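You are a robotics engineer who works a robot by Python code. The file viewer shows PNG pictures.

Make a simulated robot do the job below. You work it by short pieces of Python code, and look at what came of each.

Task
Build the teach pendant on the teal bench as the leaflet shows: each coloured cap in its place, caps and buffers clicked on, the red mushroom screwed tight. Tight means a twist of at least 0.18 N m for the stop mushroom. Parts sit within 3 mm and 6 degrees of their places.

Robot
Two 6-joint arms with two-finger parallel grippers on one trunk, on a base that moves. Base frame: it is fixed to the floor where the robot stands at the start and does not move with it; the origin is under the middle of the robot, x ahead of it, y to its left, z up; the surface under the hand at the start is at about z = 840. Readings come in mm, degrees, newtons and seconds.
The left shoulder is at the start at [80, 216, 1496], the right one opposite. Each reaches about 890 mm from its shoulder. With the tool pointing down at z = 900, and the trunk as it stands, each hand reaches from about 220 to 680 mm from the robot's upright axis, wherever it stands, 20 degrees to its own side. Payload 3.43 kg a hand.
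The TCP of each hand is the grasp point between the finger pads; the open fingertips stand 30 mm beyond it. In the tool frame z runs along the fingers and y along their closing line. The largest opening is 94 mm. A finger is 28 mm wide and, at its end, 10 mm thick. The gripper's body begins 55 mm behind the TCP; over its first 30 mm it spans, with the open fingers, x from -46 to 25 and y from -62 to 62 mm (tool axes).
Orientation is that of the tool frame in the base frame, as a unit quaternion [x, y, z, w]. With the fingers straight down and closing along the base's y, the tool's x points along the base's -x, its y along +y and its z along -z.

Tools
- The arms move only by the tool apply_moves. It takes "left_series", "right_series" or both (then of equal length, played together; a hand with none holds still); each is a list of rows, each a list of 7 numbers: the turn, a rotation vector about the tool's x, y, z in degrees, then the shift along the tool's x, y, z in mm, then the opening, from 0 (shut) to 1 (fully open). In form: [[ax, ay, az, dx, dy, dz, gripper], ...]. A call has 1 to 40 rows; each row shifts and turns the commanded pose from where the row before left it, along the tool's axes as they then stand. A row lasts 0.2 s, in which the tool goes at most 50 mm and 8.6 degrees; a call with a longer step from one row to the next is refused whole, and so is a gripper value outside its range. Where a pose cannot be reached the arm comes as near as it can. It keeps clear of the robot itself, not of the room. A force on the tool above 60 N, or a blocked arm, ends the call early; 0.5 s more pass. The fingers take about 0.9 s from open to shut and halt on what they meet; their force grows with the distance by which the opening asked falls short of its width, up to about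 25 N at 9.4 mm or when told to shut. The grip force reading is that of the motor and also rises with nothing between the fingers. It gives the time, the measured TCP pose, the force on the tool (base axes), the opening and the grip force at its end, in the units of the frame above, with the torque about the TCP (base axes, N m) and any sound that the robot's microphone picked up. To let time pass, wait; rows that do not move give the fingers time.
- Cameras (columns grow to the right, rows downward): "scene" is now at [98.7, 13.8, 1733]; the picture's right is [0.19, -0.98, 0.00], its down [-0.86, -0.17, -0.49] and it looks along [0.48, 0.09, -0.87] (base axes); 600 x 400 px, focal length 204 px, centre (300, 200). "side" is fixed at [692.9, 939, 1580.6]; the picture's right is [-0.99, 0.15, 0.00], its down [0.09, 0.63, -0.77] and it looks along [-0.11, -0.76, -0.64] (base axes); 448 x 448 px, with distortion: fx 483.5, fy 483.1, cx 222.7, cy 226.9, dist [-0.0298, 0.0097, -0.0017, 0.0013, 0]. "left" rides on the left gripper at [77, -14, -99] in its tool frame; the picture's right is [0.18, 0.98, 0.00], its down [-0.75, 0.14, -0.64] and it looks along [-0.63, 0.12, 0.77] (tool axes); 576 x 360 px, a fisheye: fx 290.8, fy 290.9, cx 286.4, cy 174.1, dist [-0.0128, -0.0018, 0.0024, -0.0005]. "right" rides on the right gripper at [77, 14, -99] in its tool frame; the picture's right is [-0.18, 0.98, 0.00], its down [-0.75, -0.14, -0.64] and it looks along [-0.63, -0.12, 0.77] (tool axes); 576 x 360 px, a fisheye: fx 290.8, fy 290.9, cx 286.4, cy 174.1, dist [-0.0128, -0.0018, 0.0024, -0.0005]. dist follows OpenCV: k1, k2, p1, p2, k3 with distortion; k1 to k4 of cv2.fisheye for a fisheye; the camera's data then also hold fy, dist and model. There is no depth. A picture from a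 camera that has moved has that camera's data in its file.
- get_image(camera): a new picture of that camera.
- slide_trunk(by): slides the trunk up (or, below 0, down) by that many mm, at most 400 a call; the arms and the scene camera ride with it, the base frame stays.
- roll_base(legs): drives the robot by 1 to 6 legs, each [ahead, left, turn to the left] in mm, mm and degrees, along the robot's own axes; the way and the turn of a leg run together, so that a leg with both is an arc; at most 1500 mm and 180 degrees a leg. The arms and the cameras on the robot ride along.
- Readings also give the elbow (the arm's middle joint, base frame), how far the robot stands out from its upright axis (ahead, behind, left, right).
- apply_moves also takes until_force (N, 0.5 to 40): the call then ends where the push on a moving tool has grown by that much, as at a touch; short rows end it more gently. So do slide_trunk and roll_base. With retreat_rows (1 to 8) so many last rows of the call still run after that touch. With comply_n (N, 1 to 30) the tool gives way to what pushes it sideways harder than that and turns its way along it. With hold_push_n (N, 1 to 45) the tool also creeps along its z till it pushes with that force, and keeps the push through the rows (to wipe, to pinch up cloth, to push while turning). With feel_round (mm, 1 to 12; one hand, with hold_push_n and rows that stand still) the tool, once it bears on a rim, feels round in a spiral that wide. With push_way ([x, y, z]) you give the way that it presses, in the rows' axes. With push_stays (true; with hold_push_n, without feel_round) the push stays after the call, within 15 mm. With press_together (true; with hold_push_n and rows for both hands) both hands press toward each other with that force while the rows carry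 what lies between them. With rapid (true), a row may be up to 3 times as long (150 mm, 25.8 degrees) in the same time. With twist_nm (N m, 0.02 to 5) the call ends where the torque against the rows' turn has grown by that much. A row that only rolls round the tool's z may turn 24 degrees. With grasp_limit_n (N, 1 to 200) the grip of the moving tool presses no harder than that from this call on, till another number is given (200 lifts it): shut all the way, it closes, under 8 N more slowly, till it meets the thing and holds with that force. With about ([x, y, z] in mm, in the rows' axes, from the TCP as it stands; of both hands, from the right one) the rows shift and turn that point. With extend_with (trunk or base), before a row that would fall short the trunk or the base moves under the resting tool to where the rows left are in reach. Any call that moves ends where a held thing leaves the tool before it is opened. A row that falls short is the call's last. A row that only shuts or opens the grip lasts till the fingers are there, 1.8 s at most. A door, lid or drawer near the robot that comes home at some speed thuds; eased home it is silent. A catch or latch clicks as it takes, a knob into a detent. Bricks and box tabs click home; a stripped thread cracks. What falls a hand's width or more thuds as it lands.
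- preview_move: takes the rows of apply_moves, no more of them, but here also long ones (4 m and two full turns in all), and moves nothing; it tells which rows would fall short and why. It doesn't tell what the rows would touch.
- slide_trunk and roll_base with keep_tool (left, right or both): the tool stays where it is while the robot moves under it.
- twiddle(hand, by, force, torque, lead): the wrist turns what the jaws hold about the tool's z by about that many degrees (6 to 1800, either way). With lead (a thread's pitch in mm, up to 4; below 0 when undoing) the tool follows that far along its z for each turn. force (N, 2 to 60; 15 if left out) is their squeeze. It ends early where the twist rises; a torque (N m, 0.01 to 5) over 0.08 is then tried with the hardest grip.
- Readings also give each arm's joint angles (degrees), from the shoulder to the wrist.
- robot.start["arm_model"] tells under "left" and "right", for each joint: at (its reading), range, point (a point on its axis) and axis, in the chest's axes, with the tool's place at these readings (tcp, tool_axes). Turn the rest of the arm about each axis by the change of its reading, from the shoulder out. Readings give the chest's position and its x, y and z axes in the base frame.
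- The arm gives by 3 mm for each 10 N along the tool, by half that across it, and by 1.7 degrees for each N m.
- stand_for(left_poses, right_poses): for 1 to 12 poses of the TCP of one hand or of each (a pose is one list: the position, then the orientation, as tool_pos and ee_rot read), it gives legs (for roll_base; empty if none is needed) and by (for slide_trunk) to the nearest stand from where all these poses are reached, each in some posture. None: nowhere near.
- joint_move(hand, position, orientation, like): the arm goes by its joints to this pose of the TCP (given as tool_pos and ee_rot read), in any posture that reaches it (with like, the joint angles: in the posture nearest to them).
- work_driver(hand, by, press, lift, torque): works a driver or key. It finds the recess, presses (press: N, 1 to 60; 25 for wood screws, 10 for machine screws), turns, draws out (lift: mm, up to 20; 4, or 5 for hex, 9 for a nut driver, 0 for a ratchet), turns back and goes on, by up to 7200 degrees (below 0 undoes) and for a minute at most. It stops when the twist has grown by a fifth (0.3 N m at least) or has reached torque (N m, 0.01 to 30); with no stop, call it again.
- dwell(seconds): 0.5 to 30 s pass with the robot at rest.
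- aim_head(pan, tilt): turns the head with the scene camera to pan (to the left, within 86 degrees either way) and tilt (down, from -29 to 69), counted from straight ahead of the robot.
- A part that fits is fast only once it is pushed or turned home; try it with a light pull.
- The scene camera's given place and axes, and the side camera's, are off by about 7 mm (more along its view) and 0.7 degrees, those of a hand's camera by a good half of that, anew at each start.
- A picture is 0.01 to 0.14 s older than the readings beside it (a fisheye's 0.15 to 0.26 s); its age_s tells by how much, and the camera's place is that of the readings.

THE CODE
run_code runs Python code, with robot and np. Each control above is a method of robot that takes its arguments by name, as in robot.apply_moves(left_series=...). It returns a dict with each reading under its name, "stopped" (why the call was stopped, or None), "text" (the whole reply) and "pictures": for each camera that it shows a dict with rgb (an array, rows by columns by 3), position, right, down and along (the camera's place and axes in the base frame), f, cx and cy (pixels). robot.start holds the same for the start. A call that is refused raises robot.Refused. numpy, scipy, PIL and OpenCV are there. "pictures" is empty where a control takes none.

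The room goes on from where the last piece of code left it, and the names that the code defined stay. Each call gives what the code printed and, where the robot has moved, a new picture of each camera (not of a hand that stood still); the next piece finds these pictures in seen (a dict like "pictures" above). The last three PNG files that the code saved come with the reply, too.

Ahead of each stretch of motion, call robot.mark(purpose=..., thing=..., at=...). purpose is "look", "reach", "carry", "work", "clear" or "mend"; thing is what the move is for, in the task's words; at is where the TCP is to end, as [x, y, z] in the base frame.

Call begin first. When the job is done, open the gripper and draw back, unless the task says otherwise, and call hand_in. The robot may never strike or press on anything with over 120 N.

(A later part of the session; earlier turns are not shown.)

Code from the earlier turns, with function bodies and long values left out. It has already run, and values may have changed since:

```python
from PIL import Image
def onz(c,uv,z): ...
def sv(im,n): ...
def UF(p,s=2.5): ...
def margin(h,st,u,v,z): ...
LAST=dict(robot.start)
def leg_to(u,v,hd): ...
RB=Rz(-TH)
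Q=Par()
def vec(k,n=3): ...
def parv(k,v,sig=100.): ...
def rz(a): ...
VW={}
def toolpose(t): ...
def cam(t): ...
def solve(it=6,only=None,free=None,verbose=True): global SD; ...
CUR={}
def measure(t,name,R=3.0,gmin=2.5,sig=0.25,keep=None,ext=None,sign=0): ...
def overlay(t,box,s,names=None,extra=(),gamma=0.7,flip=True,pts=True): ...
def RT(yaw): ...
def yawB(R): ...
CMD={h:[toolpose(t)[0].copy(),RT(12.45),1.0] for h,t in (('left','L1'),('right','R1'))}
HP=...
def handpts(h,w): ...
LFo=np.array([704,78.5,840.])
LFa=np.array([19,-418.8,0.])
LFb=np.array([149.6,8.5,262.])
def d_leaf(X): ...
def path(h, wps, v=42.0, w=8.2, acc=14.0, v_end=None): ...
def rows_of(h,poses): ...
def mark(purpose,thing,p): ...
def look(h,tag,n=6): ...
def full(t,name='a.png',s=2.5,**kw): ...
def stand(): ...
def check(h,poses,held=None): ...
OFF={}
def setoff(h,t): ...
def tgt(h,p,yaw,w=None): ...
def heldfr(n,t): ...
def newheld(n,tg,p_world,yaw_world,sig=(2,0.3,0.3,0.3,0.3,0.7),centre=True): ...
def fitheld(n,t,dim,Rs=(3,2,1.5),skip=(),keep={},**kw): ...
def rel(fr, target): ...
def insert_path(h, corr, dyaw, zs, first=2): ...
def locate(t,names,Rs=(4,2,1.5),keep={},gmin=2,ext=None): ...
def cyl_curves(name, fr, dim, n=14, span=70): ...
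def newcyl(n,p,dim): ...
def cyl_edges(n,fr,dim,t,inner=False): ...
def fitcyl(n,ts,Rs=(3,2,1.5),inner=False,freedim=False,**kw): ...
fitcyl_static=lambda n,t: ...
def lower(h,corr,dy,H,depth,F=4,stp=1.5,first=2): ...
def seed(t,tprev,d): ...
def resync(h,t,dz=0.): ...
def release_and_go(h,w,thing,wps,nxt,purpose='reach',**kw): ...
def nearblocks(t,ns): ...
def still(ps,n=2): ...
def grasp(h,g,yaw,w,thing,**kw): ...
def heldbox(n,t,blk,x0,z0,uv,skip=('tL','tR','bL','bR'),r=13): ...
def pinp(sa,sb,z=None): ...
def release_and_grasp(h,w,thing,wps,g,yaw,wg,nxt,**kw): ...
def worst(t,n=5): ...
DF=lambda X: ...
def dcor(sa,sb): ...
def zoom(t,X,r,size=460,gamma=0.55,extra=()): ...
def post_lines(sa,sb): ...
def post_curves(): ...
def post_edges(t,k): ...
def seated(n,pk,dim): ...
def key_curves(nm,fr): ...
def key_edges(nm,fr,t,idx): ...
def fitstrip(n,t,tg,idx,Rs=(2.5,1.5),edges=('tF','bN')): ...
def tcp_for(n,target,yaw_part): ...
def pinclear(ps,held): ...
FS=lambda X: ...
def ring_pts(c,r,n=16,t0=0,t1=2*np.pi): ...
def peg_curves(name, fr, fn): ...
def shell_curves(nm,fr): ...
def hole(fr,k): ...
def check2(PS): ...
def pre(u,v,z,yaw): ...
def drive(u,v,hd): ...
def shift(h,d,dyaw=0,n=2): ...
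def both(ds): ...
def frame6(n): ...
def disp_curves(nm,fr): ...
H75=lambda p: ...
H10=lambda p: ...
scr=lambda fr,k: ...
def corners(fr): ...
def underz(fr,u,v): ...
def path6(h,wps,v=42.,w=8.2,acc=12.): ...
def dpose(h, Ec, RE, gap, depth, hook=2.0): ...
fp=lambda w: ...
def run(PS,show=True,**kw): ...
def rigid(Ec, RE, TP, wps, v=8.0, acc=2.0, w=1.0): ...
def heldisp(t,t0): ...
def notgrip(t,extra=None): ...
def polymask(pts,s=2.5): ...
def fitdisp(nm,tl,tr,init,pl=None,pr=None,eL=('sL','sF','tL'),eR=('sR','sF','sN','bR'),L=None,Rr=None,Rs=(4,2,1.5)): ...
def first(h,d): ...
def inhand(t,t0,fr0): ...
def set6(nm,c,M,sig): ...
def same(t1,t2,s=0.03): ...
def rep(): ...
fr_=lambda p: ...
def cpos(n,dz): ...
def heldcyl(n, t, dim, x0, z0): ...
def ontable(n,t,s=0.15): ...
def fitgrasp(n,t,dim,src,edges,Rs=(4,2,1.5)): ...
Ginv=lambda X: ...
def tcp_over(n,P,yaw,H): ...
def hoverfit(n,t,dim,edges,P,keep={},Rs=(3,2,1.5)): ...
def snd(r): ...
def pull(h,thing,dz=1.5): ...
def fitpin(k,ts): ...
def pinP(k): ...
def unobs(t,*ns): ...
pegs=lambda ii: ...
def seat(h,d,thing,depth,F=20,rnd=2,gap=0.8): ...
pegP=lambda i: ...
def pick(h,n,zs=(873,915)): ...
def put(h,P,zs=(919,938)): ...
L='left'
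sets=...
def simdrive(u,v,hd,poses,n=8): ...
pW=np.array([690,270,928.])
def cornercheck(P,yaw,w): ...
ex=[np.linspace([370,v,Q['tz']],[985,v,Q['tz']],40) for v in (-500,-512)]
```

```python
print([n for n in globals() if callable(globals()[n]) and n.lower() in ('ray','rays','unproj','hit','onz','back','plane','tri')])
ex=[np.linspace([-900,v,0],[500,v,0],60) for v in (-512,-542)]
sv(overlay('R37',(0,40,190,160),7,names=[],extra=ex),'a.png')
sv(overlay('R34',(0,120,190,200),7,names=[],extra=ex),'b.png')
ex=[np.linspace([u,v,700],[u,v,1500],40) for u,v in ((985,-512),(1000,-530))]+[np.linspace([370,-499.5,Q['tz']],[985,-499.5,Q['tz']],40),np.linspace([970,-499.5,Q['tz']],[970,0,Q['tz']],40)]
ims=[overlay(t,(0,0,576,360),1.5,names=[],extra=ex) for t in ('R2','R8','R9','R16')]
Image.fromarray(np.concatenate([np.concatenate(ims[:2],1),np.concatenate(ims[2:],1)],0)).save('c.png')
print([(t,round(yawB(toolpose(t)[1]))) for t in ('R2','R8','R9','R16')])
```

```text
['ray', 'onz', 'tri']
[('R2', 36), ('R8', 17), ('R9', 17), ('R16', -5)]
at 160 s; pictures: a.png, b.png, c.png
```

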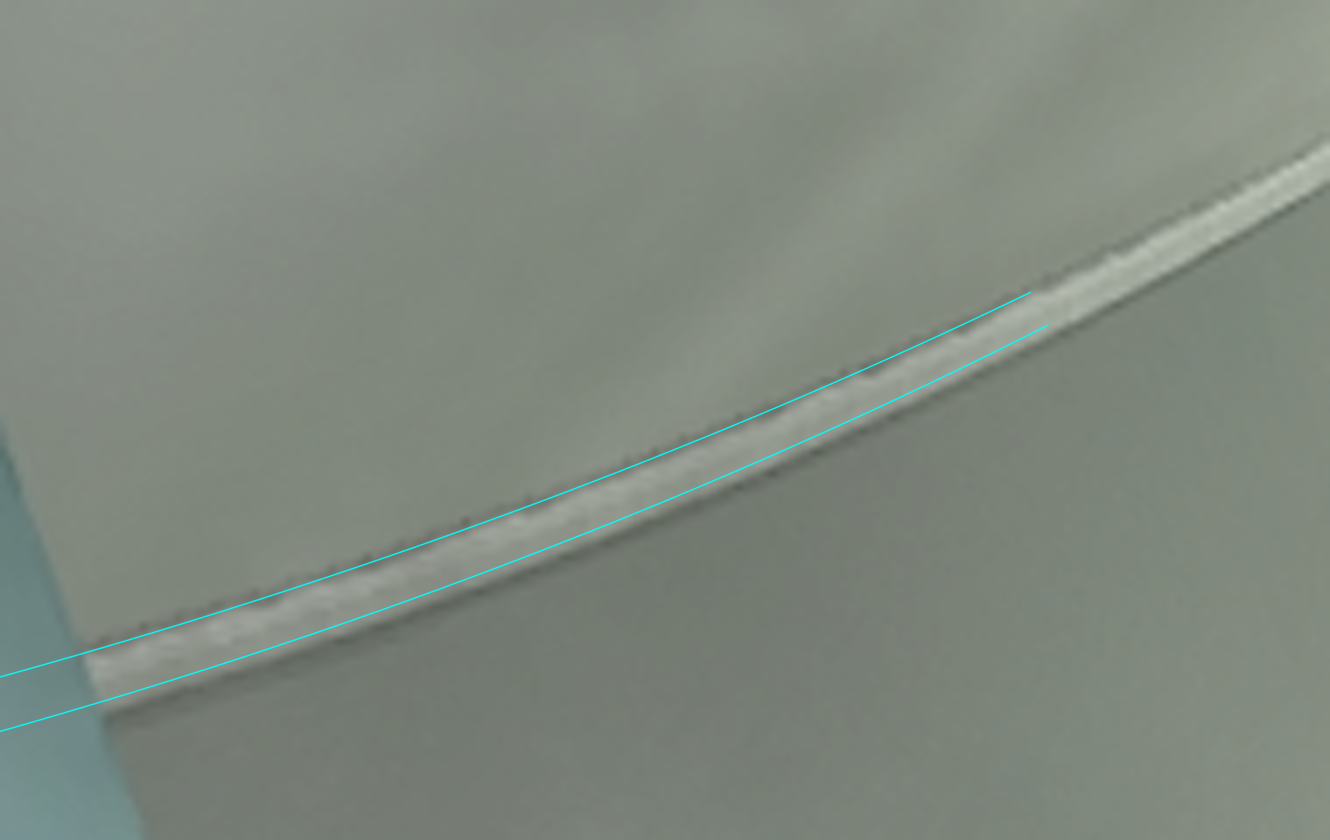

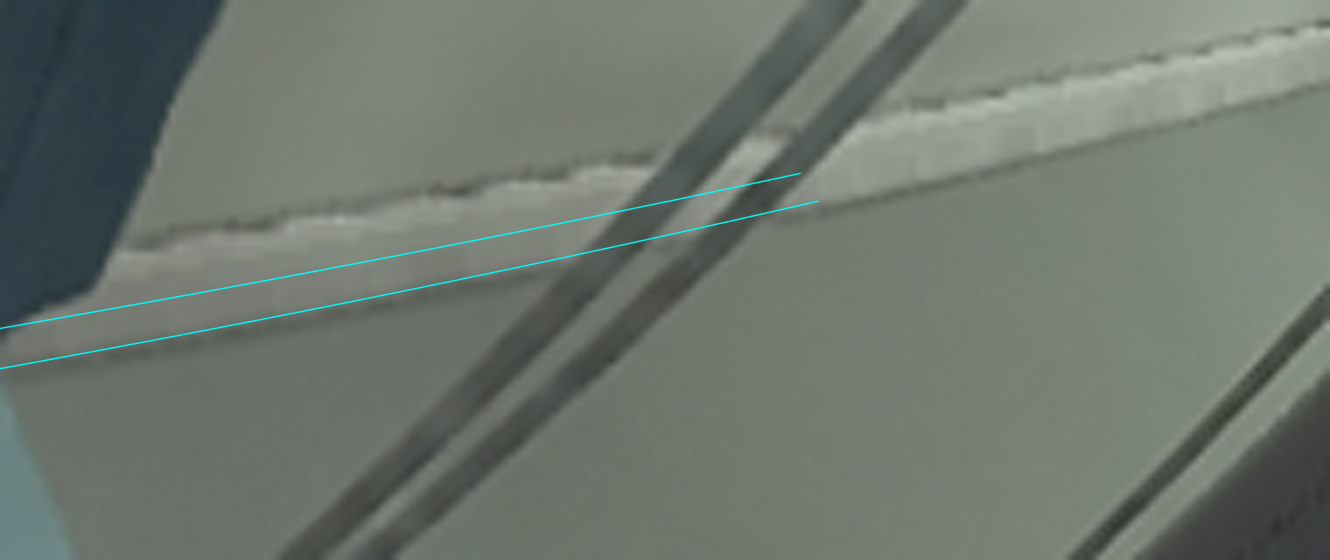

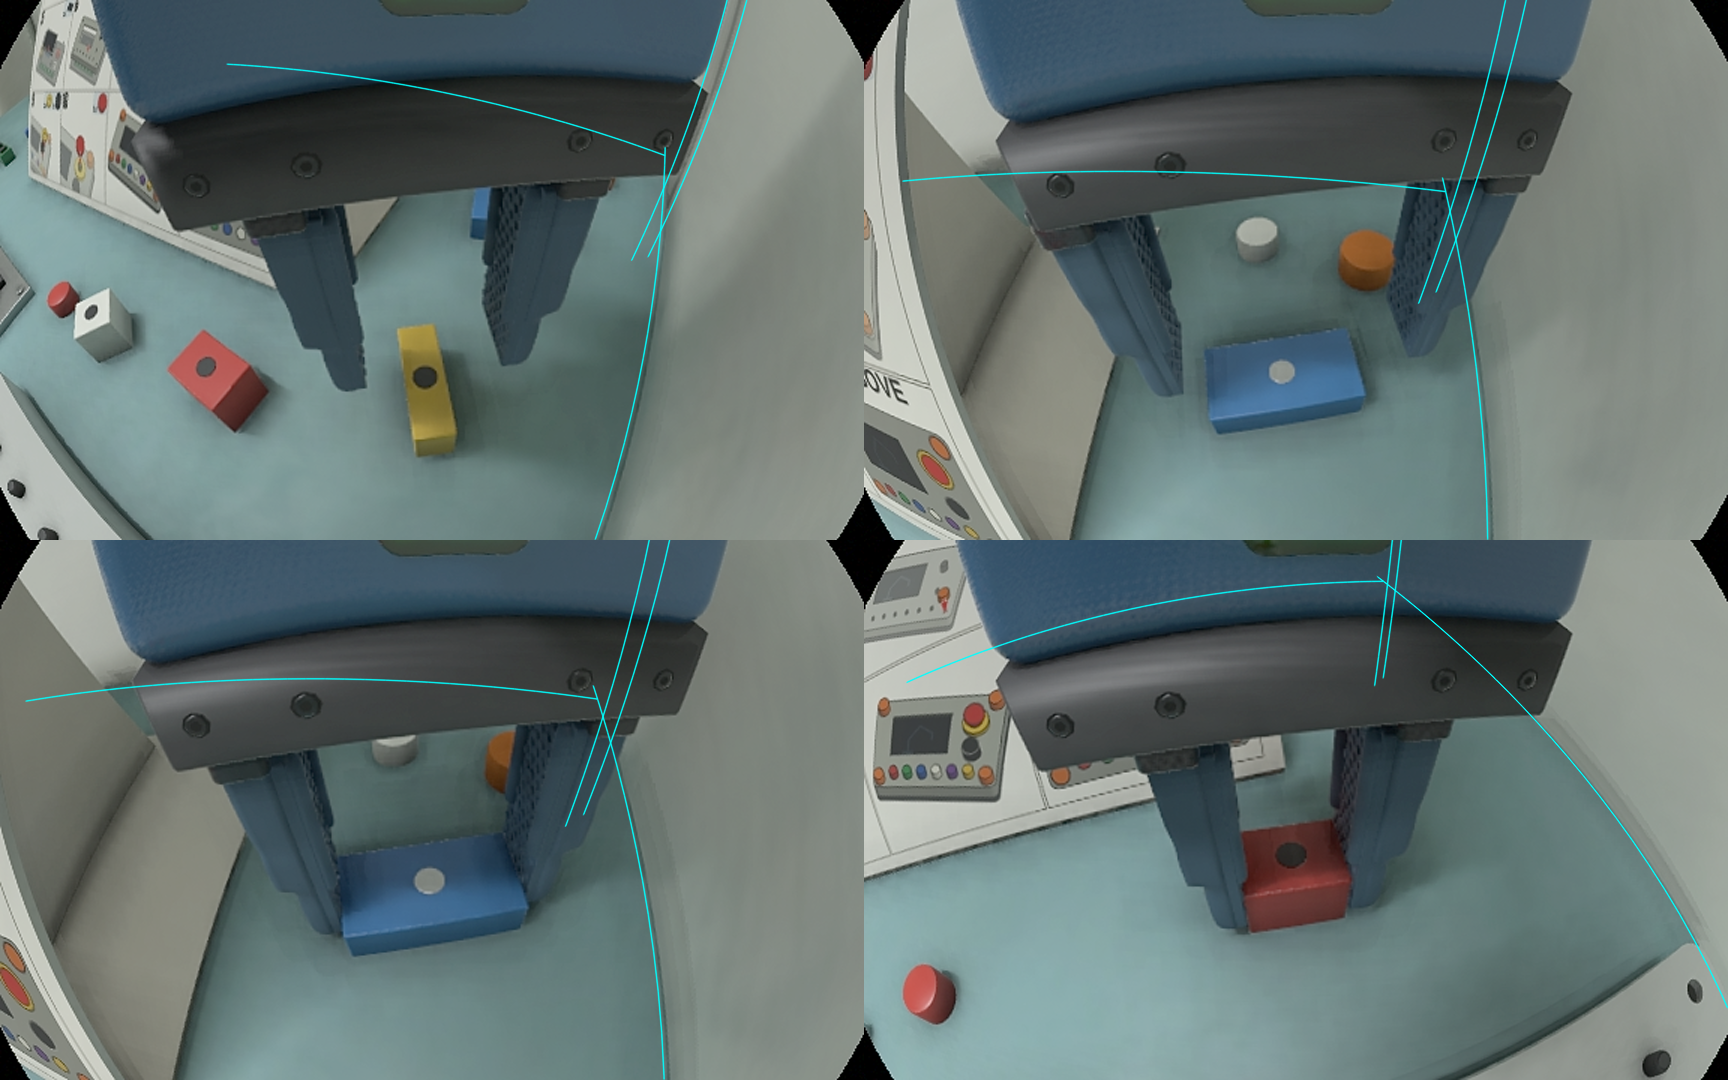

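```python
g=CMD['left'][0]+OFF['left'][:3]
ps=path('left',[tgt('left',g+[-2,2,24],-58),tgt('left',[712,300,926],-80)],v=36,acc=9); print(len(ps),check('left',ps))
mark('carry','blue cap',[712,300,926]); run({'left':ps},show=False)
mark('reach','orange buffer',cpos('O4',3))
r=drive(197,-118,36); print(r['stands out'])
```

```text
7 {'leaf': 100, 'wallR': 691, 'wallF': 147, 'other': 368, 'tipz': 851, 'arm': 67}
stopped: None | t 164.1
stand [ 199.2 -118.1   35.9 1451.3]
left uvz [502.3 342.6 924.3] yaw -41.66 zax [-0.4  -0.31] F [ 0.1 -0.  -0.5] T [-0.01 -0.03  0.  ] w 20.5 gf 25.1 q [-2.7, 13.2, 0.0, 87.3, 0.1, -101.1, -74.7]
right uvz [ 698.7 -361.7  931.3] yaw -51.7 zax [ 0.1  -0.06] F [ 0.1  0.8 -0.4] T [-0.01 -0.02  0.  ] w 43.9 gf 0.1 q [56.2, -3.6, 0.0, 109.1, 0.0, -105.4, 31.1]
[569.0, 392.0, 362.0, 544.0]
at 164 s; pictures: scene, right, left, side
```

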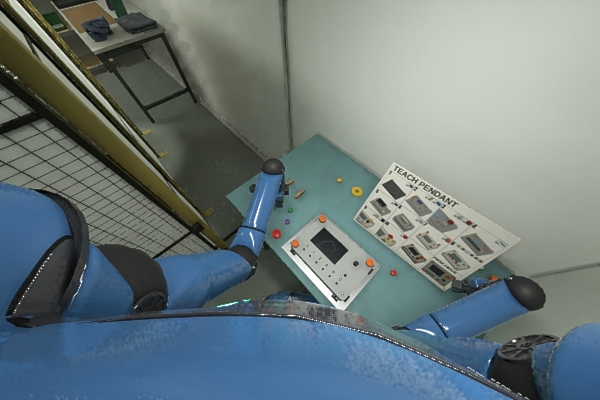

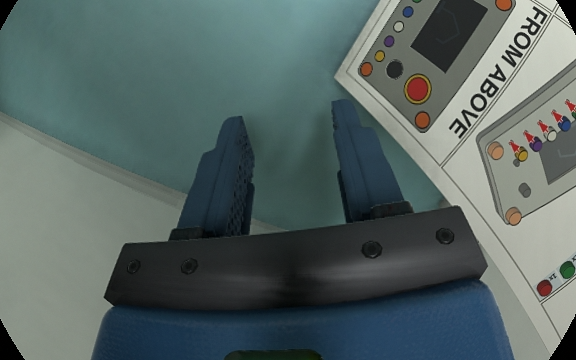

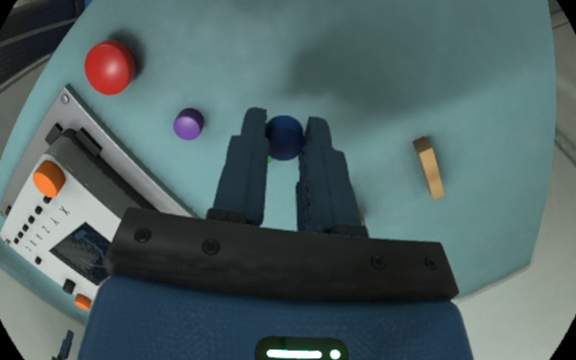

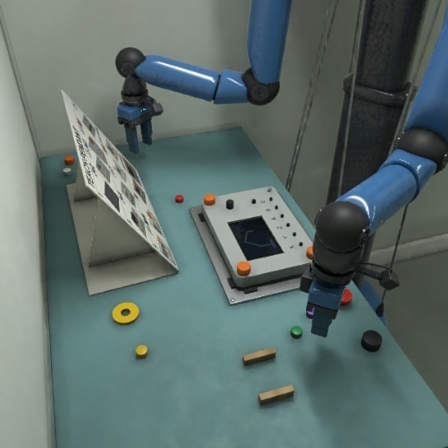

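```python
look('left','L32'); look('right','R38')
locate('L32',['jigL','jigN','GoL','GbL','CpcT','CpcB','GwL','GwN']+pegs([1,2,3]),Rs=(4,2,1.5)); worst('L32'); print(setoff('left','L32').round(2),vec('dL32',6).round(2))
full('L32','a.png')
LFe=[np.linspace(LFo+LFa,LFo+LFa+LFb,30),np.linspace(LFo,LFo+LFa,60),np.linspace([370,-499.5,Q['tz']],[985,-499.5,Q['tz']],40)]
sv(overlay('R38',(0,0,576,360),2.5,names=[],extra=LFe),'b.png')
g=cpos('O4',3.2)+[0,5,0]
ps=path('right',[(706,-410,918,-30,46),(755,-427,902,-5,46),(840,-433,897,0,46),(g[0]-1,g[1]+1,893,0,46)],v=36,acc=9)
print(len(ps),check('right',ps))
for p,R,g_ in ps: print(p.round(0),round(yawB(R)),check('right',[(p,R,g_)]))
print(robot.preview_move(right_series=rows_of('right',ps+[(g,RT(0),0.5)]))['text'][:300])
```

```text
[(0.7, 'jigN'), (0.61, 'GbL'), (0.36, 'Gp1B'), (0.35, 'Gp2T'), (0.34, 'Gp2B')]
[-0.48 -0.01  0.47 -0.12] [-0.68  0.66  0.58  0.11  0.01 -0.06]
13 {'leaf': 29, 'wallR': 10, 'wallF': 42, 'other': 369, 'tipz': 863, 'arm': 32}
[ 699. -367.  930.] -50 {'leaf': 29, 'wallR': 69, 'wallF': 209, 'other': 369, 'tipz': 900, 'arm': 47}
[ 699. -379.  928.] -46 {'leaf': 34, 'wallR': 57, 'wallF': 209, 'other': 372, 'tipz': 898, 'arm': 49}
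[ 701. -393.  924.] -40 {'leaf': 42, 'wallR': 42, 'wallF': 209, 'other': 378, 'tipz': 894, 'arm': 53}
[ 705. -408.  919.] -32 {'leaf': 48, 'wallR': 27, 'wallF': 208, 'other': 386, 'tipz': 889, 'arm': 58}
[ 711. -415.  914.] -24 {'leaf': 44, 'wallR': 21, 'wallF': 206, 'other': 393, 'tipz': 884, 'arm': 63}
[ 723. -420.  909.] -16 {'leaf': 38, 'wallR': 19, 'wallF': 201, 'other': 402, 'tipz': 879, 'arm': 69}
[ 741. -425.  904.] -8 {'leaf': 34, 'wallR': 19, 'wallF': 189, 'other': 416, 'tipz': 874, 'arm': 77}
[ 775. -429.  900.] -3 {'leaf': 31, 'wallR': 19, 'wallF': 160, 'other': 439, 'tipz': 870, 'arm': 87}
[ 809. -431.  899.] -1 {'leaf': 32, 'wallR': 19, 'wallF': 127, 'other': 464, 'tipz': 869, 'arm': 99}
[ 844. -433.  897.] 0 {'leaf': 38, 'wallR': 17, 'wallF': 93, 'other': 490, 'tipz': 867, 'arm': 76}
[ 870. -436.  895.] 0 {'leaf': 53, 'wallR': 14, 'wallF': 67, 'other': 512, 'tipz': 865, 'arm': 54}
[ 887. -439.  894.] 0 {'leaf': 52, 'wallR': 11, 'wallF': 50, 'other': 527, 'tipz': 864, 'arm': 40}
[ 895. -440.  893.] 0 {'leaf': 51, 'wallR': 10, 'wallF': 42, 'other': 536, 'tipz': 863, 'arm': 32}
every row is in reach
at 164 s; pictures: scene, side, a.png, b.png
```

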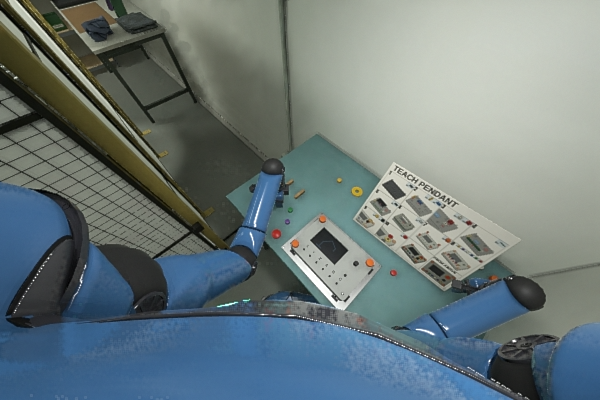

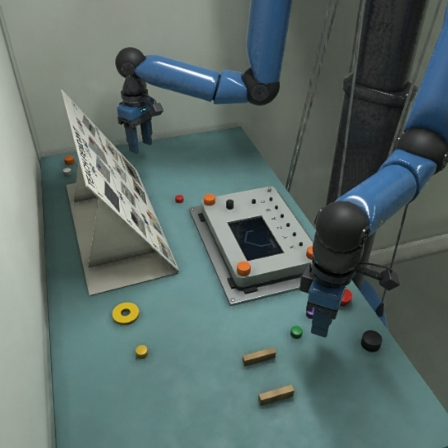

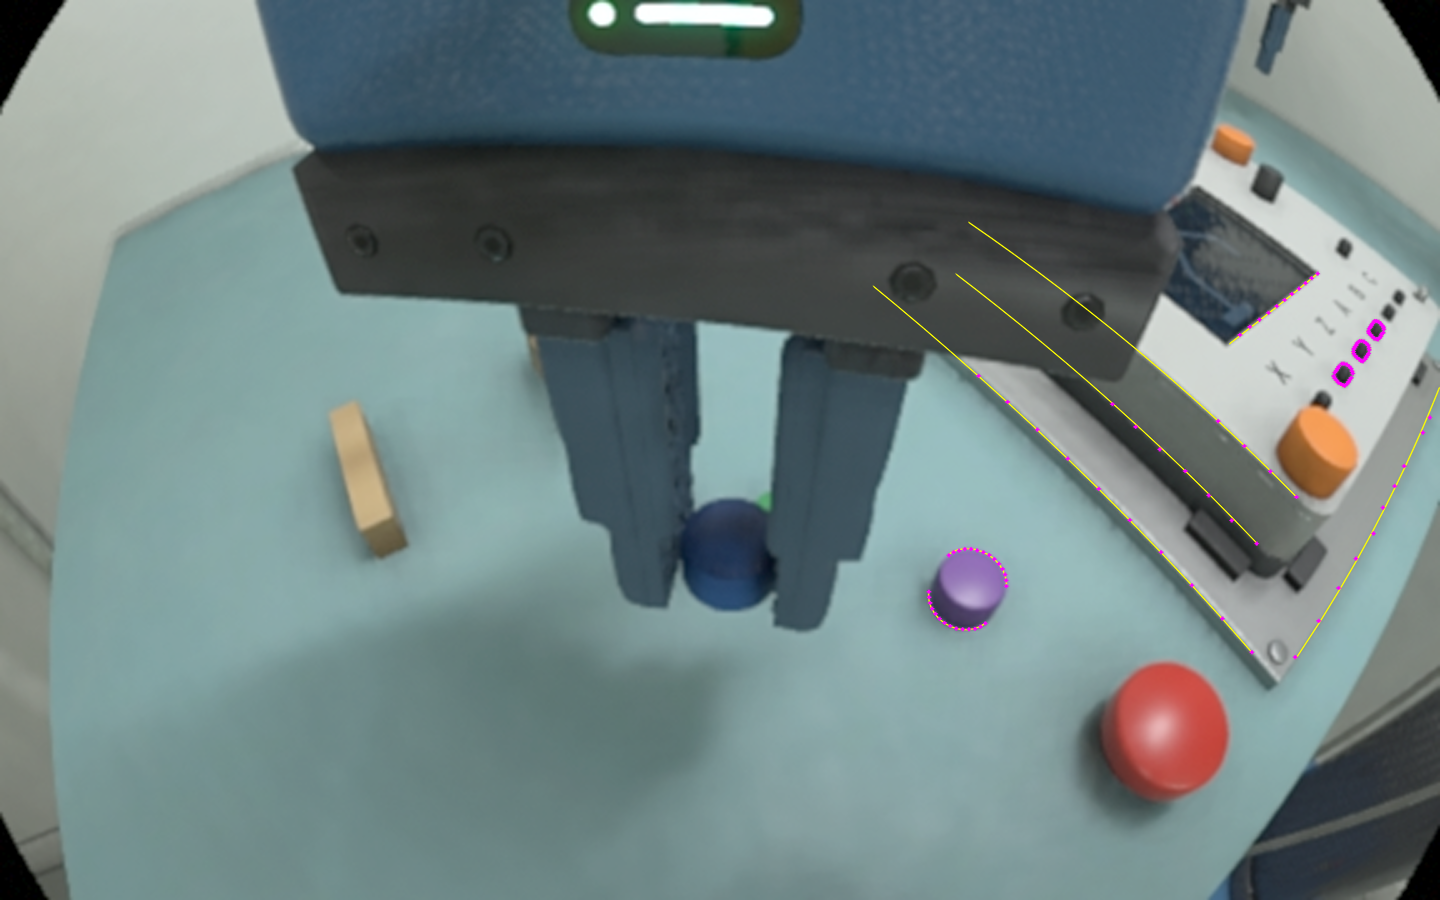

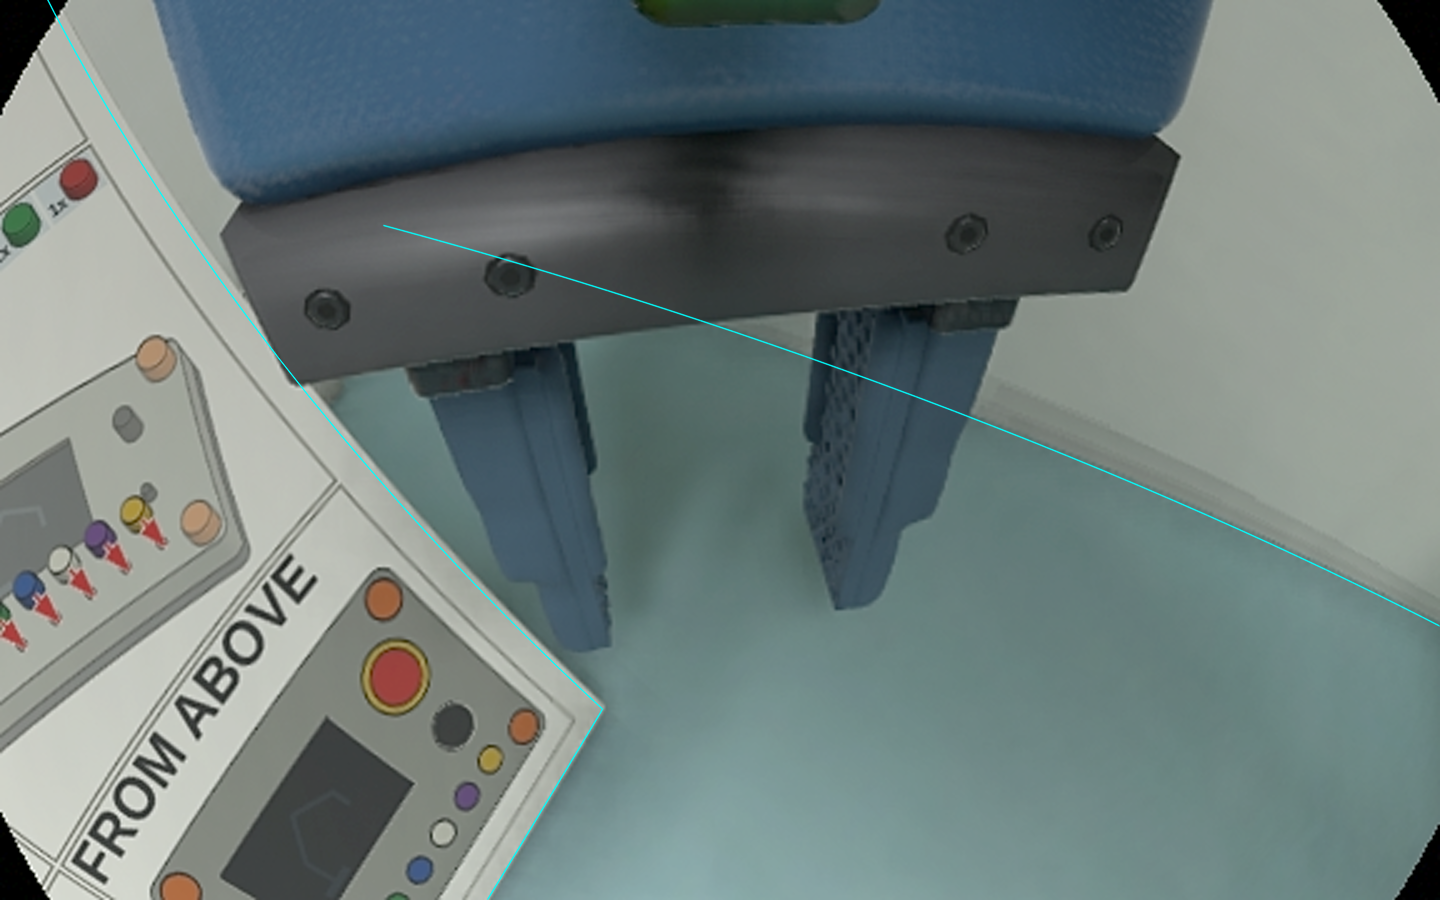

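```python
ps=path('right',[(706,-410,918,-30,46),(755,-426,902,-5,46),(840,-431,897,0,46),(g[0]-1,-438,893,0,46)],v=36,acc=8)
mark('reach','orange buffer',g)
r=run({'right':still(ps)})
look('right','R39')
sv(overlay('R39',(0,0,576,360),2.5,names=['O4cT','O4cB','CwcT','CwcB'],extra=LFe),'b.png')
```

```text
stopped: None | t 167.3
right uvz [ 896.7 -437.4  893.4] yaw -0.1 zax [-0.11  0.01] F [-0.4 -0.   0.2] T [ 0.    0.02 -0.05] w 46.0 gf 0.0 q [56.4, 33.4, 0.0, 50.6, 0.0, -84.1, -20.5]
{'left_mean force': [-0.26, 0.52, 0.34], 'right_mean force': [0.39, 0.46, -0.23]}
at 167 s; pictures: scene, right, side, b.png
```

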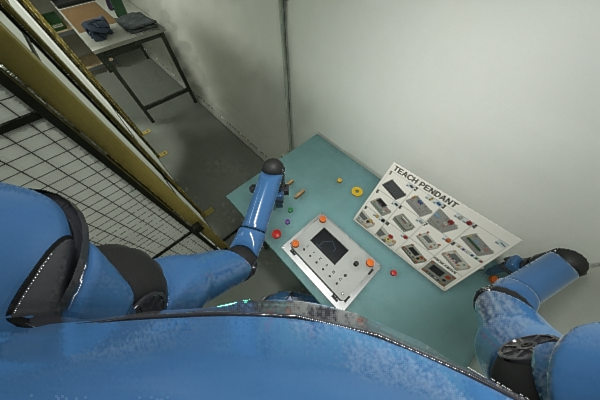

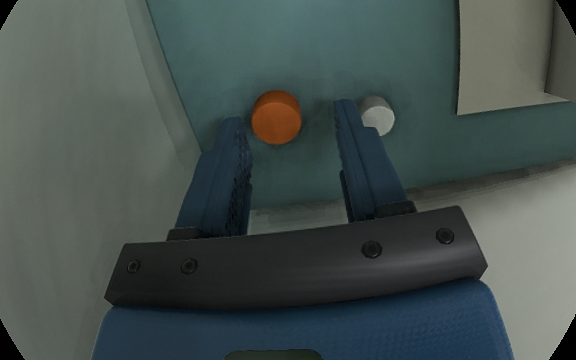

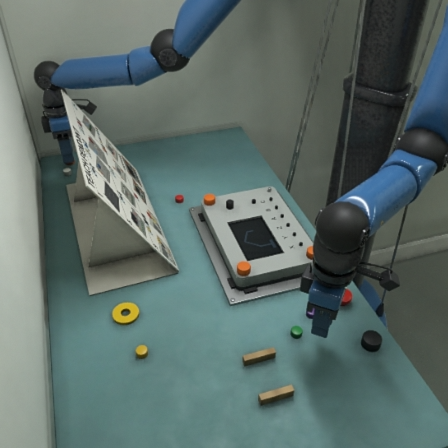

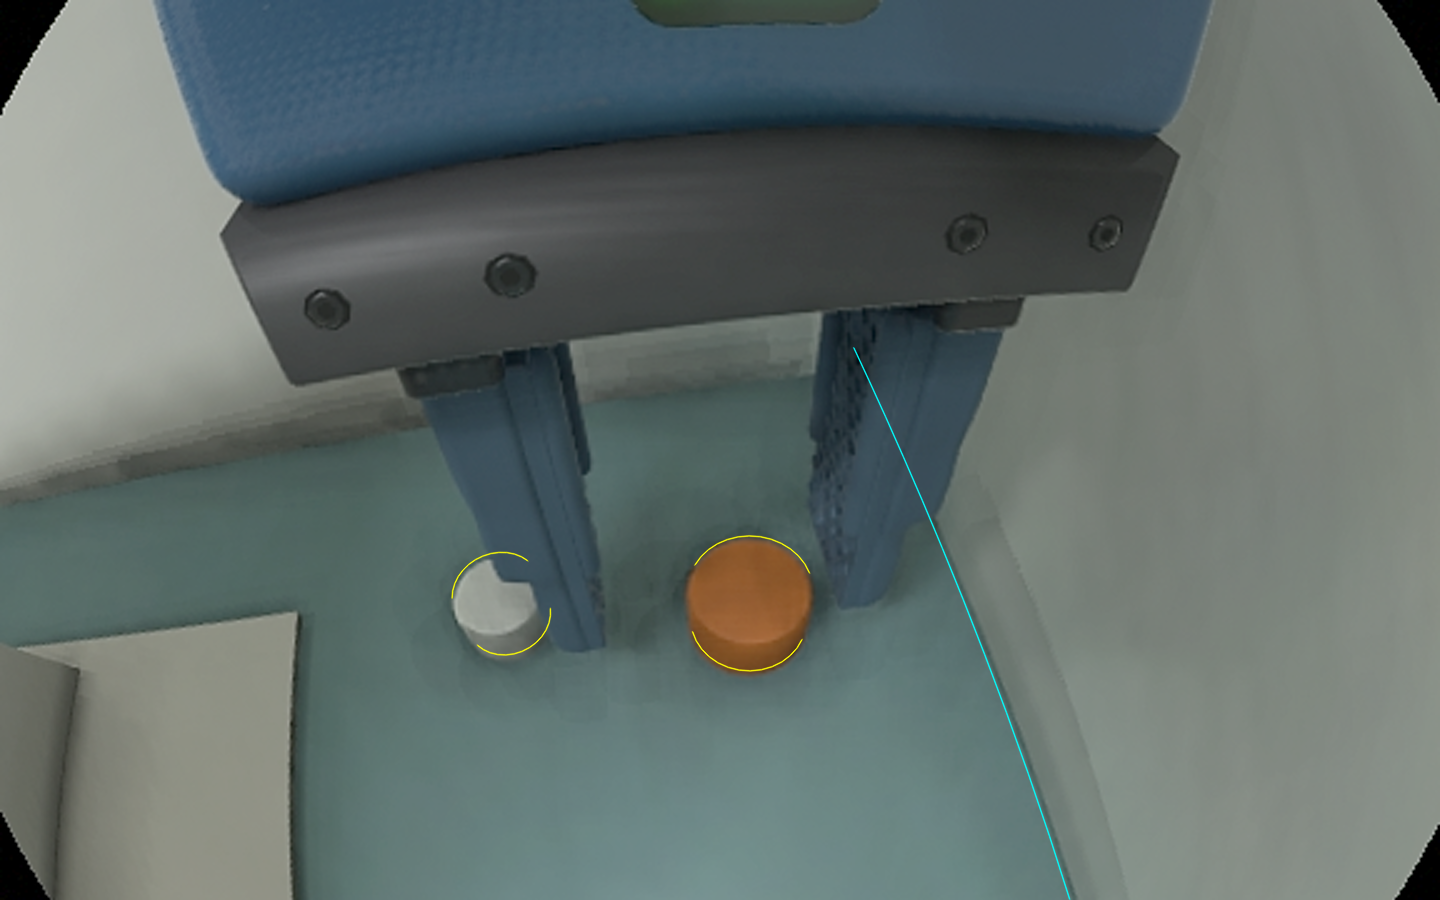

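```python
locate('R39',['O4cT','O4cB','CwcT','CwcB'],Rs=(3,2,1.5)); worst('R39'); print(setoff('right','R39').round(2),vec('dR39',6).round(2),toolpose('R39')[0].round(1))
c=cam('R39')
for q in ((297,612),(293,890),(78,668),(58,880),(500,420),(700,388)): print(q,onz(c,UF(q),Q['tz']+(3 if q[0]<400 else 0)).round(1))
g=cpos('O4',3.0)+[0,5.5,0]
ps=path('right',[tgt('right',g+[0,0,11],0,46),tgt('right',g,0,46)],v=12,acc=5); print(np.array([p for p,R,g_ in ps]).round(1))
```

```text
[(0.47, 'CwcB'), (0.46, 'O4cT'), (0.22, 'O4cB'), (0.22, 'CwcT')]
[ 1.12  0.58  1.99 -0.19] [ 0.46 -0.1   1.42  0.04 -0.01 -0.04] [ 896.6 -437.4  895. ]
(297, 612) [ 913.9 -329.1  842.7]
(293, 890) [ 840.7 -333.   842.7]
(78, 668) [ 900.5 -245.7  842.7]
(58, 880) [ 835.4 -250.8  842.7]
(500, 420) [ 974.9 -386.   839.7]
(700, 388) [ 976.6 -447.7  839.7]
[[ 895.4 -439.4  889.5]
 [ 895.4 -441.   882.1]
 [ 895.4 -441.   874.5]
 [ 895.4 -441.   870.7]]
at 167 s; pictures: none, as the robot has not moved
```

```python
c=(ps[-1][0],ps[-1][1],0.0); mark('reach','orange buffer',g)
r=run({'right':ps+[c,c]})
look('right','R40')
# the buffer has slid to the middle, so only the cap and the bench's edges fix this view
CUR['tabR']=lambda cp:np.linspace([820,Q['tab.0']+Q['tab.2']*(820-900),Q['tz']],[960,Q['tab.0']+Q['tab.2']*60,Q['tz']],14)
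CUR['tabF']=lambda cp:np.linspace([Q['tab.1'],-480,Q['tz']],[Q['tab.1'],-150,Q['tz']],30)
CUR['lfR']=lambda cp:np.linspace([842,Q['lfp.0']-Q['lfp.2']*68,842.7],[910,Q['lfp.0'],842.7],12)
CUR['lfF']=lambda cp:np.linspace([Q['lfp.1'],-325,842.7],[Q['lfp.1']-Q['lfp.2']*65,-260,842.7],12)
parv('tab',[-499.5,975.5,0],[3,3,0.02]); parv('lfp',[-329.3,913.9,0.05],[3,3,0.03]); eC=['tabR','lfR','lfF']
for R_ in (3,1.5):
    for n in eC: measure('R39',n,R_)
    solve(4,only=lambda k:k[0]=='R39',free=lambda p:p.startswith(('tab.','lfp.')),verbose=False)
worst('R39')
for i in range(6): Q[f'dR40.{i}']=Q[f'dR39.{i}']
fitgrasp('hO4','R40','bufd','O4',eC+['CwcB','CwcT'])
```

```text
stopped: None | t 169.4
right uvz [ 897.1 -439.9  870.6] yaw 0.37 zax [-0.11  0.01] F [ 0.2 -0.   0. ] T [-0.03 -0.04 -0.03] w 26.6 gf 24.8 q [56.7, 35.6, 0.0, 42.5, 0.0, -78.2, -21.3]
{'left_mean force': [0.04, 0.65, 0.08], 'right_mean force': [0.38, -0.26, 0.0]}
[(0.47, 'CwcB'), (0.46, 'O4cT'), (0.22, 'O4cB'), (0.22, 'CwcT'), (0.12, 'tabR')]
hO4.0=1.23(0.13) hO4.1=-0.05(0.11) hO4.2=31.73(0.17) hO4.3=0.00(0.00) hO4.4=-0.01(0.26) hO4.5=-0.06(0.26)
[(0.35, 'CwcB'), (0.29, 'CwcT'), (0.25, 'hO4R40cT'), (0.18, 'lfR'), (0.14, 'tabR')]
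tool [ 897.93 -439.87  871.44] [1.29 0.16 0.43 0.04 0.02 0.01] off [2.56 1.09 0.75 0.14]
at 169 s; pictures: scene, right, side, a.png
```

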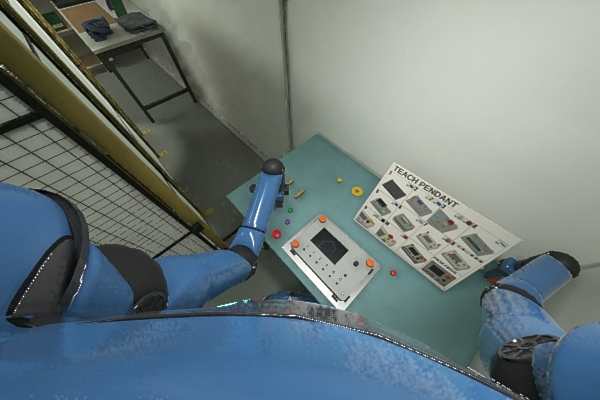

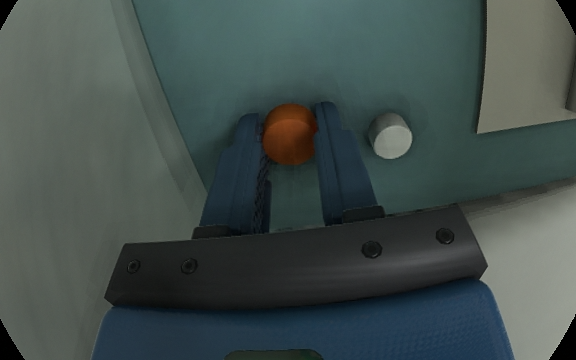

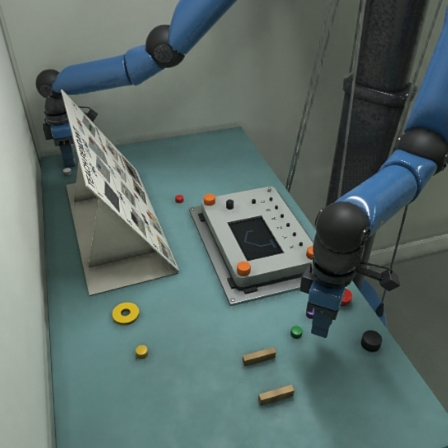

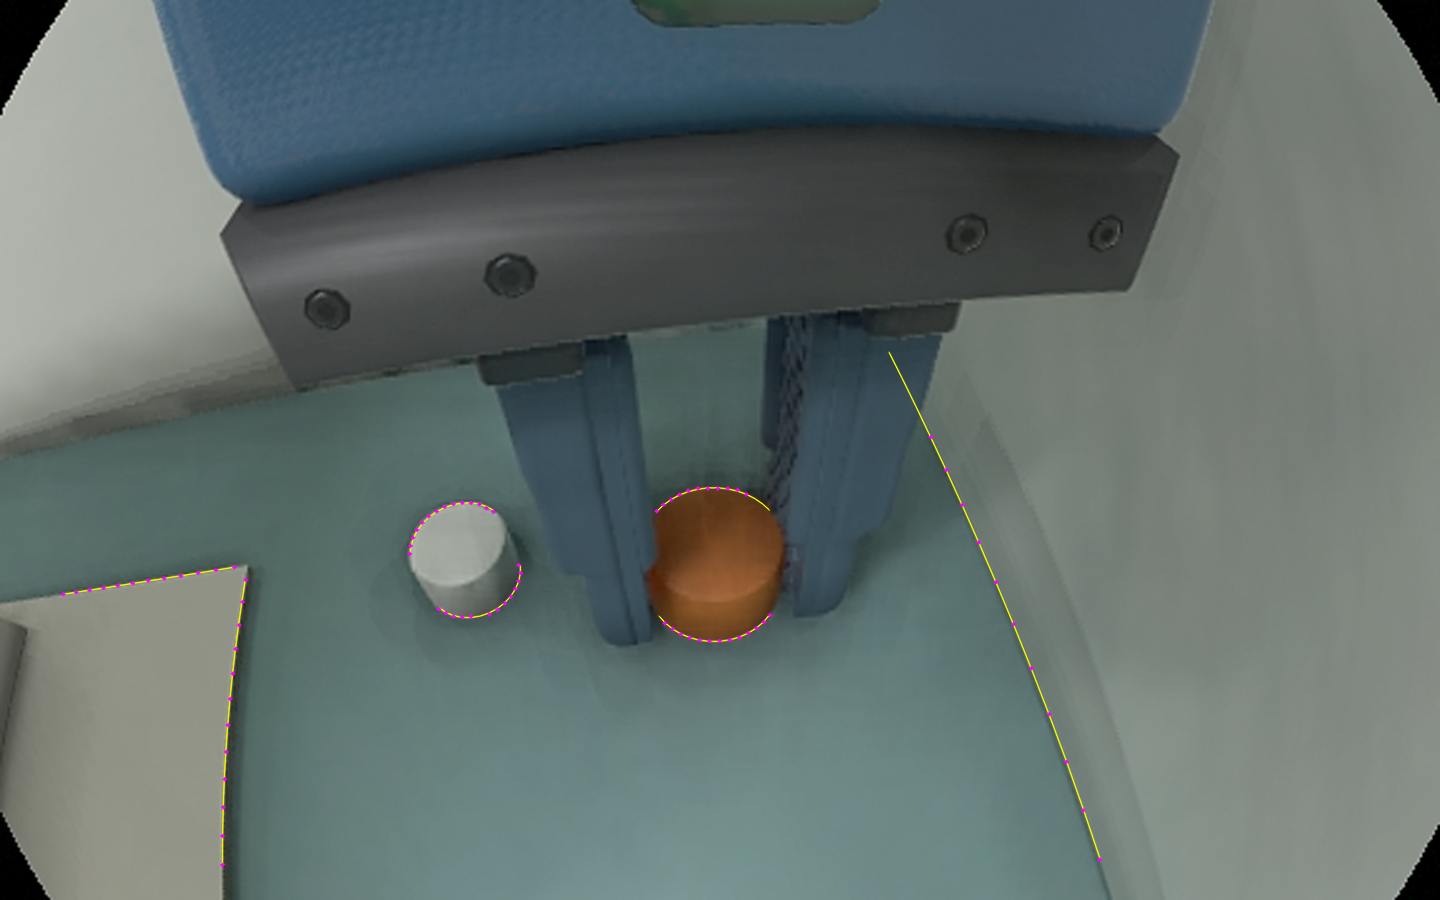

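```python
hv=tcp_over('hO4',pinP('NR')(),45,5); print(hv)
g=CMD['right'][0]+OFF['right'][:3]; OFF['right']=np.array([1.0,0.7,1.0,0])
ps=path('right',[tgt('right',g+[-14,5,18],0),tgt('right',[800,-429,900],0),tgt('right',[716,-408,912],2),tgt('right',[676,-310,925],10),tgt('right',[615,-205,936],22),tgt('right',[510,-128,938],37),tgt('right',hv+[18,-9,6],44),tgt('right',hv,45)],v=44,acc=10)
print(len(ps),check('right',ps))
for p,R,g_ in ps: print(p.round(0),round(yawB(R)),check('right',[(p,R,g_)]))
print(robot.preview_move(right_series=rows_of('right',ps+[(hv-[0,0,14],RT(45),0.0)]))['text'][:300])
```

```text
[431.64353277 -83.79063095 929.46710438]
19 {'leaf': 23, 'wallR': 11, 'wallF': 46, 'other': 224, 'tipz': 849, 'arm': 6}
[ 891. -439.  879.] 0 {'leaf': 49, 'wallR': 11, 'wallF': 46, 'other': 537, 'tipz': 849, 'arm': 27}
[ 878. -435.  890.] 0 {'leaf': 51, 'wallR': 15, 'wallF': 59, 'other': 519, 'tipz': 860, 'arm': 45}
[ 850. -433.  895.] 0 {'leaf': 40, 'wallR': 17, 'wallF': 87, 'other': 495, 'tipz': 865, 'arm': 69}
[ 812. -431.  898.] 0 {'leaf': 32, 'wallR': 19, 'wallF': 125, 'other': 467, 'tipz': 868, 'arm': 100}
[ 771. -426.  903.] 0 {'leaf': 28, 'wallR': 24, 'wallF': 166, 'other': 437, 'tipz': 873, 'arm': 84}
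[ 731. -416.  908.] 1 {'leaf': 23, 'wallR': 33, 'wallF': 205, 'other': 407, 'tipz': 878, 'arm': 71}
[ 702. -390.  915.] 4 {'leaf': 46, 'wallR': 59, 'wallF': 232, 'other': 378, 'tipz': 885, 'arm': 60}
[ 689. -350.  920.] 7 {'leaf': 43, 'wallR': 97, 'wallF': 243, 'other': 359, 'tipz': 890, 'arm': 45}
[ 675. -311.  924.] 10 {'leaf': 54, 'wallR': 135, 'wallF': 254, 'other': 347, 'tipz': 894, 'arm': 25}
[ 657. -274.  928.] 14 {'leaf': 70, 'wallR': 172, 'wallF': 269, 'other': 340, 'tipz': 898, 'arm': 6}
[ 637. -238.  933.] 18 {'leaf': 88, 'wallR': 208, 'wallF': 285, 'other': 342, 'tipz': 903, 'arm': 6}
[ 613. -204.  935.] 22 {'leaf': 108, 'wallR': 208, 'wallF': 306, 'other': 352, 'tipz': 905, 'arm': 14}
[ 582. -176.  936.] 27 {'leaf': 132, 'wallR': 186, 'wallF': 334, 'other': 358, 'tipz': 906, 'arm': 26}
[ 547. -153.  937.] 32 {'leaf': 159, 'wallR': 157, 'wallF': 366, 'other': 346, 'tipz': 907, 'arm': 50}
[ 512. -131.  937.] 37 {'leaf': 187, 'wallR': 123, 'wallF': 399, 'other': 308, 'tipz': 907, 'arm': 59}
[ 480. -111.  936.] 41 {'leaf': 212, 'wallR': 96, 'wallF': 430, 'other': 272, 'tipz': 906, 'arm': 53}
[455. -97. 935.] 43 {'leaf': 232, 'wallR': 83, 'wallF': 454, 'other': 246, 'tipz': 905, 'arm': 53}
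[439. -88. 932.] 45 {'leaf': 244, 'wallR': 78, 'wallF': 470, 'other': 231, 'tipz': 902, 'arm': 29}
[431. -84. 928.] 45 {'leaf': 249, 'wallR': 77, 'wallF': 478, 'other': 224, 'tipz': 898, 'arm': 18}
right hand would fall short: row 11, 12, 13, 14, 15, 16, 17, 18, 19, 20 (row 11: the arm would meet the robot's body; short by 16.0 mm and 2.0 degrees; another posture of the arm reaches the last pose; with extend_with the robot looks for a place from which the rows are in reach)
at 169 s; pictures: scene, side
```

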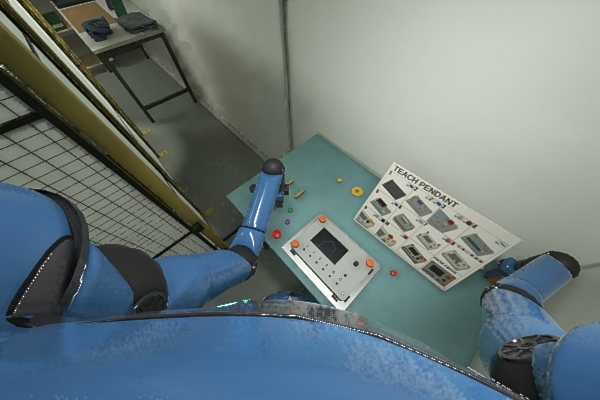

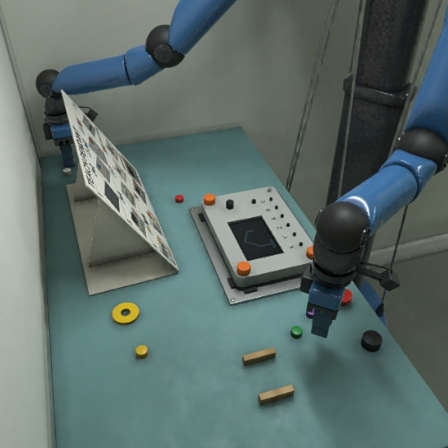

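```python
for wp in ([(722,-410,912,1),(698,-315,926,8),(664,-205,936,18),(560,-128,940,32)],[(724,-410,914,1),(704,-315,930,6),(680,-200,939,14),(590,-122,941,28),(500,-98,939,39)]):
    ps=path('right',[tgt('right',g+[-14,5,18],0),tgt('right',[800,-430,900],0)]+[tgt('right',q[:3],q[3]) for q in wp]+[tgt('right',hv+[20,-5,6],44),tgt('right',hv,45)],v=44,acc=10)
    print(len(ps),check('right',ps)); t=robot.preview_move(right_series=rows_of('right',ps+[(hv-[0,0,14],RT(45),0.0)]))['text']; print(t[:250])
    if 'short' not in t: break
for p,R,g_ in ps: print(p.round(0),round(yawB(R)),check('right',[(p,R,g_)]))
```

```text
19 {'leaf': 26, 'wallR': 12, 'wallF': 46, 'other': 224, 'tipz': 849, 'arm': 18}
every row is in reach
[ 891. -438.  879.] 0 {'leaf': 49, 'wallR': 12, 'wallF': 46, 'other': 536, 'tipz': 849, 'arm': 27}
[ 876. -435.  890.] 0 {'leaf': 51, 'wallR': 15, 'wallF': 61, 'other': 518, 'tipz': 860, 'arm': 46}
[ 847. -433.  895.] 0 {'leaf': 40, 'wallR': 17, 'wallF': 90, 'other': 494, 'tipz': 865, 'arm': 71}
[ 808. -431.  898.] 0 {'leaf': 33, 'wallR': 19, 'wallF': 129, 'other': 465, 'tipz': 868, 'arm': 100}
[ 765. -426.  903.] 0 {'leaf': 29, 'wallR': 24, 'wallF': 171, 'other': 433, 'tipz': 873, 'arm': 82}
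[ 725. -413.  910.] 1 {'leaf': 26, 'wallR': 36, 'wallF': 212, 'other': 402, 'tipz': 880, 'arm': 68}
[ 708. -375.  918.] 3 {'leaf': 36, 'wallR': 73, 'wallF': 226, 'other': 378, 'tipz': 888, 'arm': 58}
[ 701. -333.  923.] 7 {'leaf': 33, 'wallR': 115, 'wallF': 231, 'other': 363, 'tipz': 893, 'arm': 52}
[ 691. -291.  928.] 10 {'leaf': 42, 'wallR': 155, 'wallF': 238, 'other': 354, 'tipz': 898, 'arm': 40}
[ 680. -249.  932.] 13 {'leaf': 51, 'wallR': 197, 'wallF': 246, 'other': 351, 'tipz': 902, 'arm': 40}
[ 665. -209.  935.] 18 {'leaf': 63, 'wallR': 219, 'wallF': 258, 'other': 352, 'tipz': 905, 'arm': 43}
[ 637. -176.  937.] 22 {'leaf': 87, 'wallR': 209, 'wallF': 282, 'other': 357, 'tipz': 907, 'arm': 44}
[ 601. -152.  938.] 27 {'leaf': 116, 'wallR': 191, 'wallF': 315, 'other': 357, 'tipz': 908, 'arm': 47}
[ 563. -131.  939.] 31 {'leaf': 146, 'wallR': 166, 'wallF': 350, 'other': 329, 'tipz': 909, 'arm': 52}
[ 524. -113.  939.] 36 {'leaf': 177, 'wallR': 135, 'wallF': 387, 'other': 300, 'tipz': 909, 'arm': 59}
[ 487. -100.  937.] 41 {'leaf': 206, 'wallR': 106, 'wallF': 423, 'other': 267, 'tipz': 907, 'arm': 65}
[458. -92. 935.] 43 {'leaf': 229, 'wallR': 89, 'wallF': 451, 'other': 244, 'tipz': 905, 'arm': 59}
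[440. -87. 932.] 45 {'leaf': 243, 'wallR': 80, 'wallF': 469, 'other': 230, 'tipz': 902, 'arm': 31}
[431. -84. 928.] 45 {'leaf': 249, 'wallR': 77, 'wallF': 478, 'other': 224, 'tipz': 898, 'arm': 18}
at 169 s; pictures: scene, side
```

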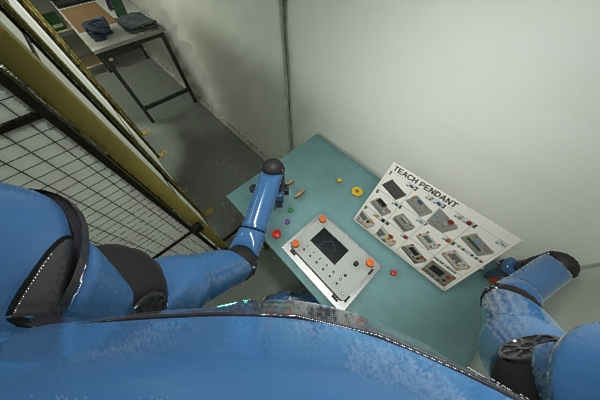

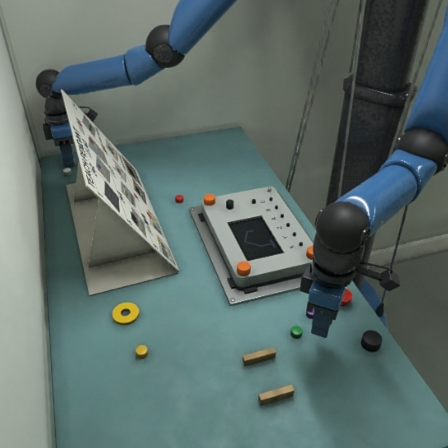

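```python
mark('carry','orange buffer',hv-[0,0,12])
r=run({'right':still(ps)})
look('right','R41')
eNR=['GoN','GbN','GbR','GoR','GwN','GwR','jigR','jigN','GsT','GsB','CrcT','CrcB']+pegs([2,3,4])
d=hoverfit('hO4','R41','bufd',eNR,pinP('NR'))
```

```text
stopped: None | t 173.7
right uvz [431.9 -85.8 928.3] yaw 45.01 zax [0.22 0.07] F [0.  0.1 0.3] T [-0.03 -0.01 -0.02] w 26.6 gf 25.3 q [-40.0, -31.0, 0.0, 129.8, -0.2, -98.7, 30.7]
{'left_mean force': [-0.06, 0.03, 0.17], 'right_mean force': [-0.05, 0.42, -0.06]}
[(0.58, 'Gp4T'), (0.57, 'jigR'), (0.23, 'Gp4S-'), (0.22, 'Gp4B'), (0.21, 'hO4R41cT')]
in hand [ 1.2  -0.11 31.71] was [ 1.23 -0.05 31.73] | view [-0.15  0.28  0.29 -0.02 -0.07  0.02]
offset [-0.7  -2.07  4.43] tilt [-0.4  -0.09] off [ 0.04 -1.37  0.4   0.  ]
at 174 s; pictures: scene, right, side, a.png
```

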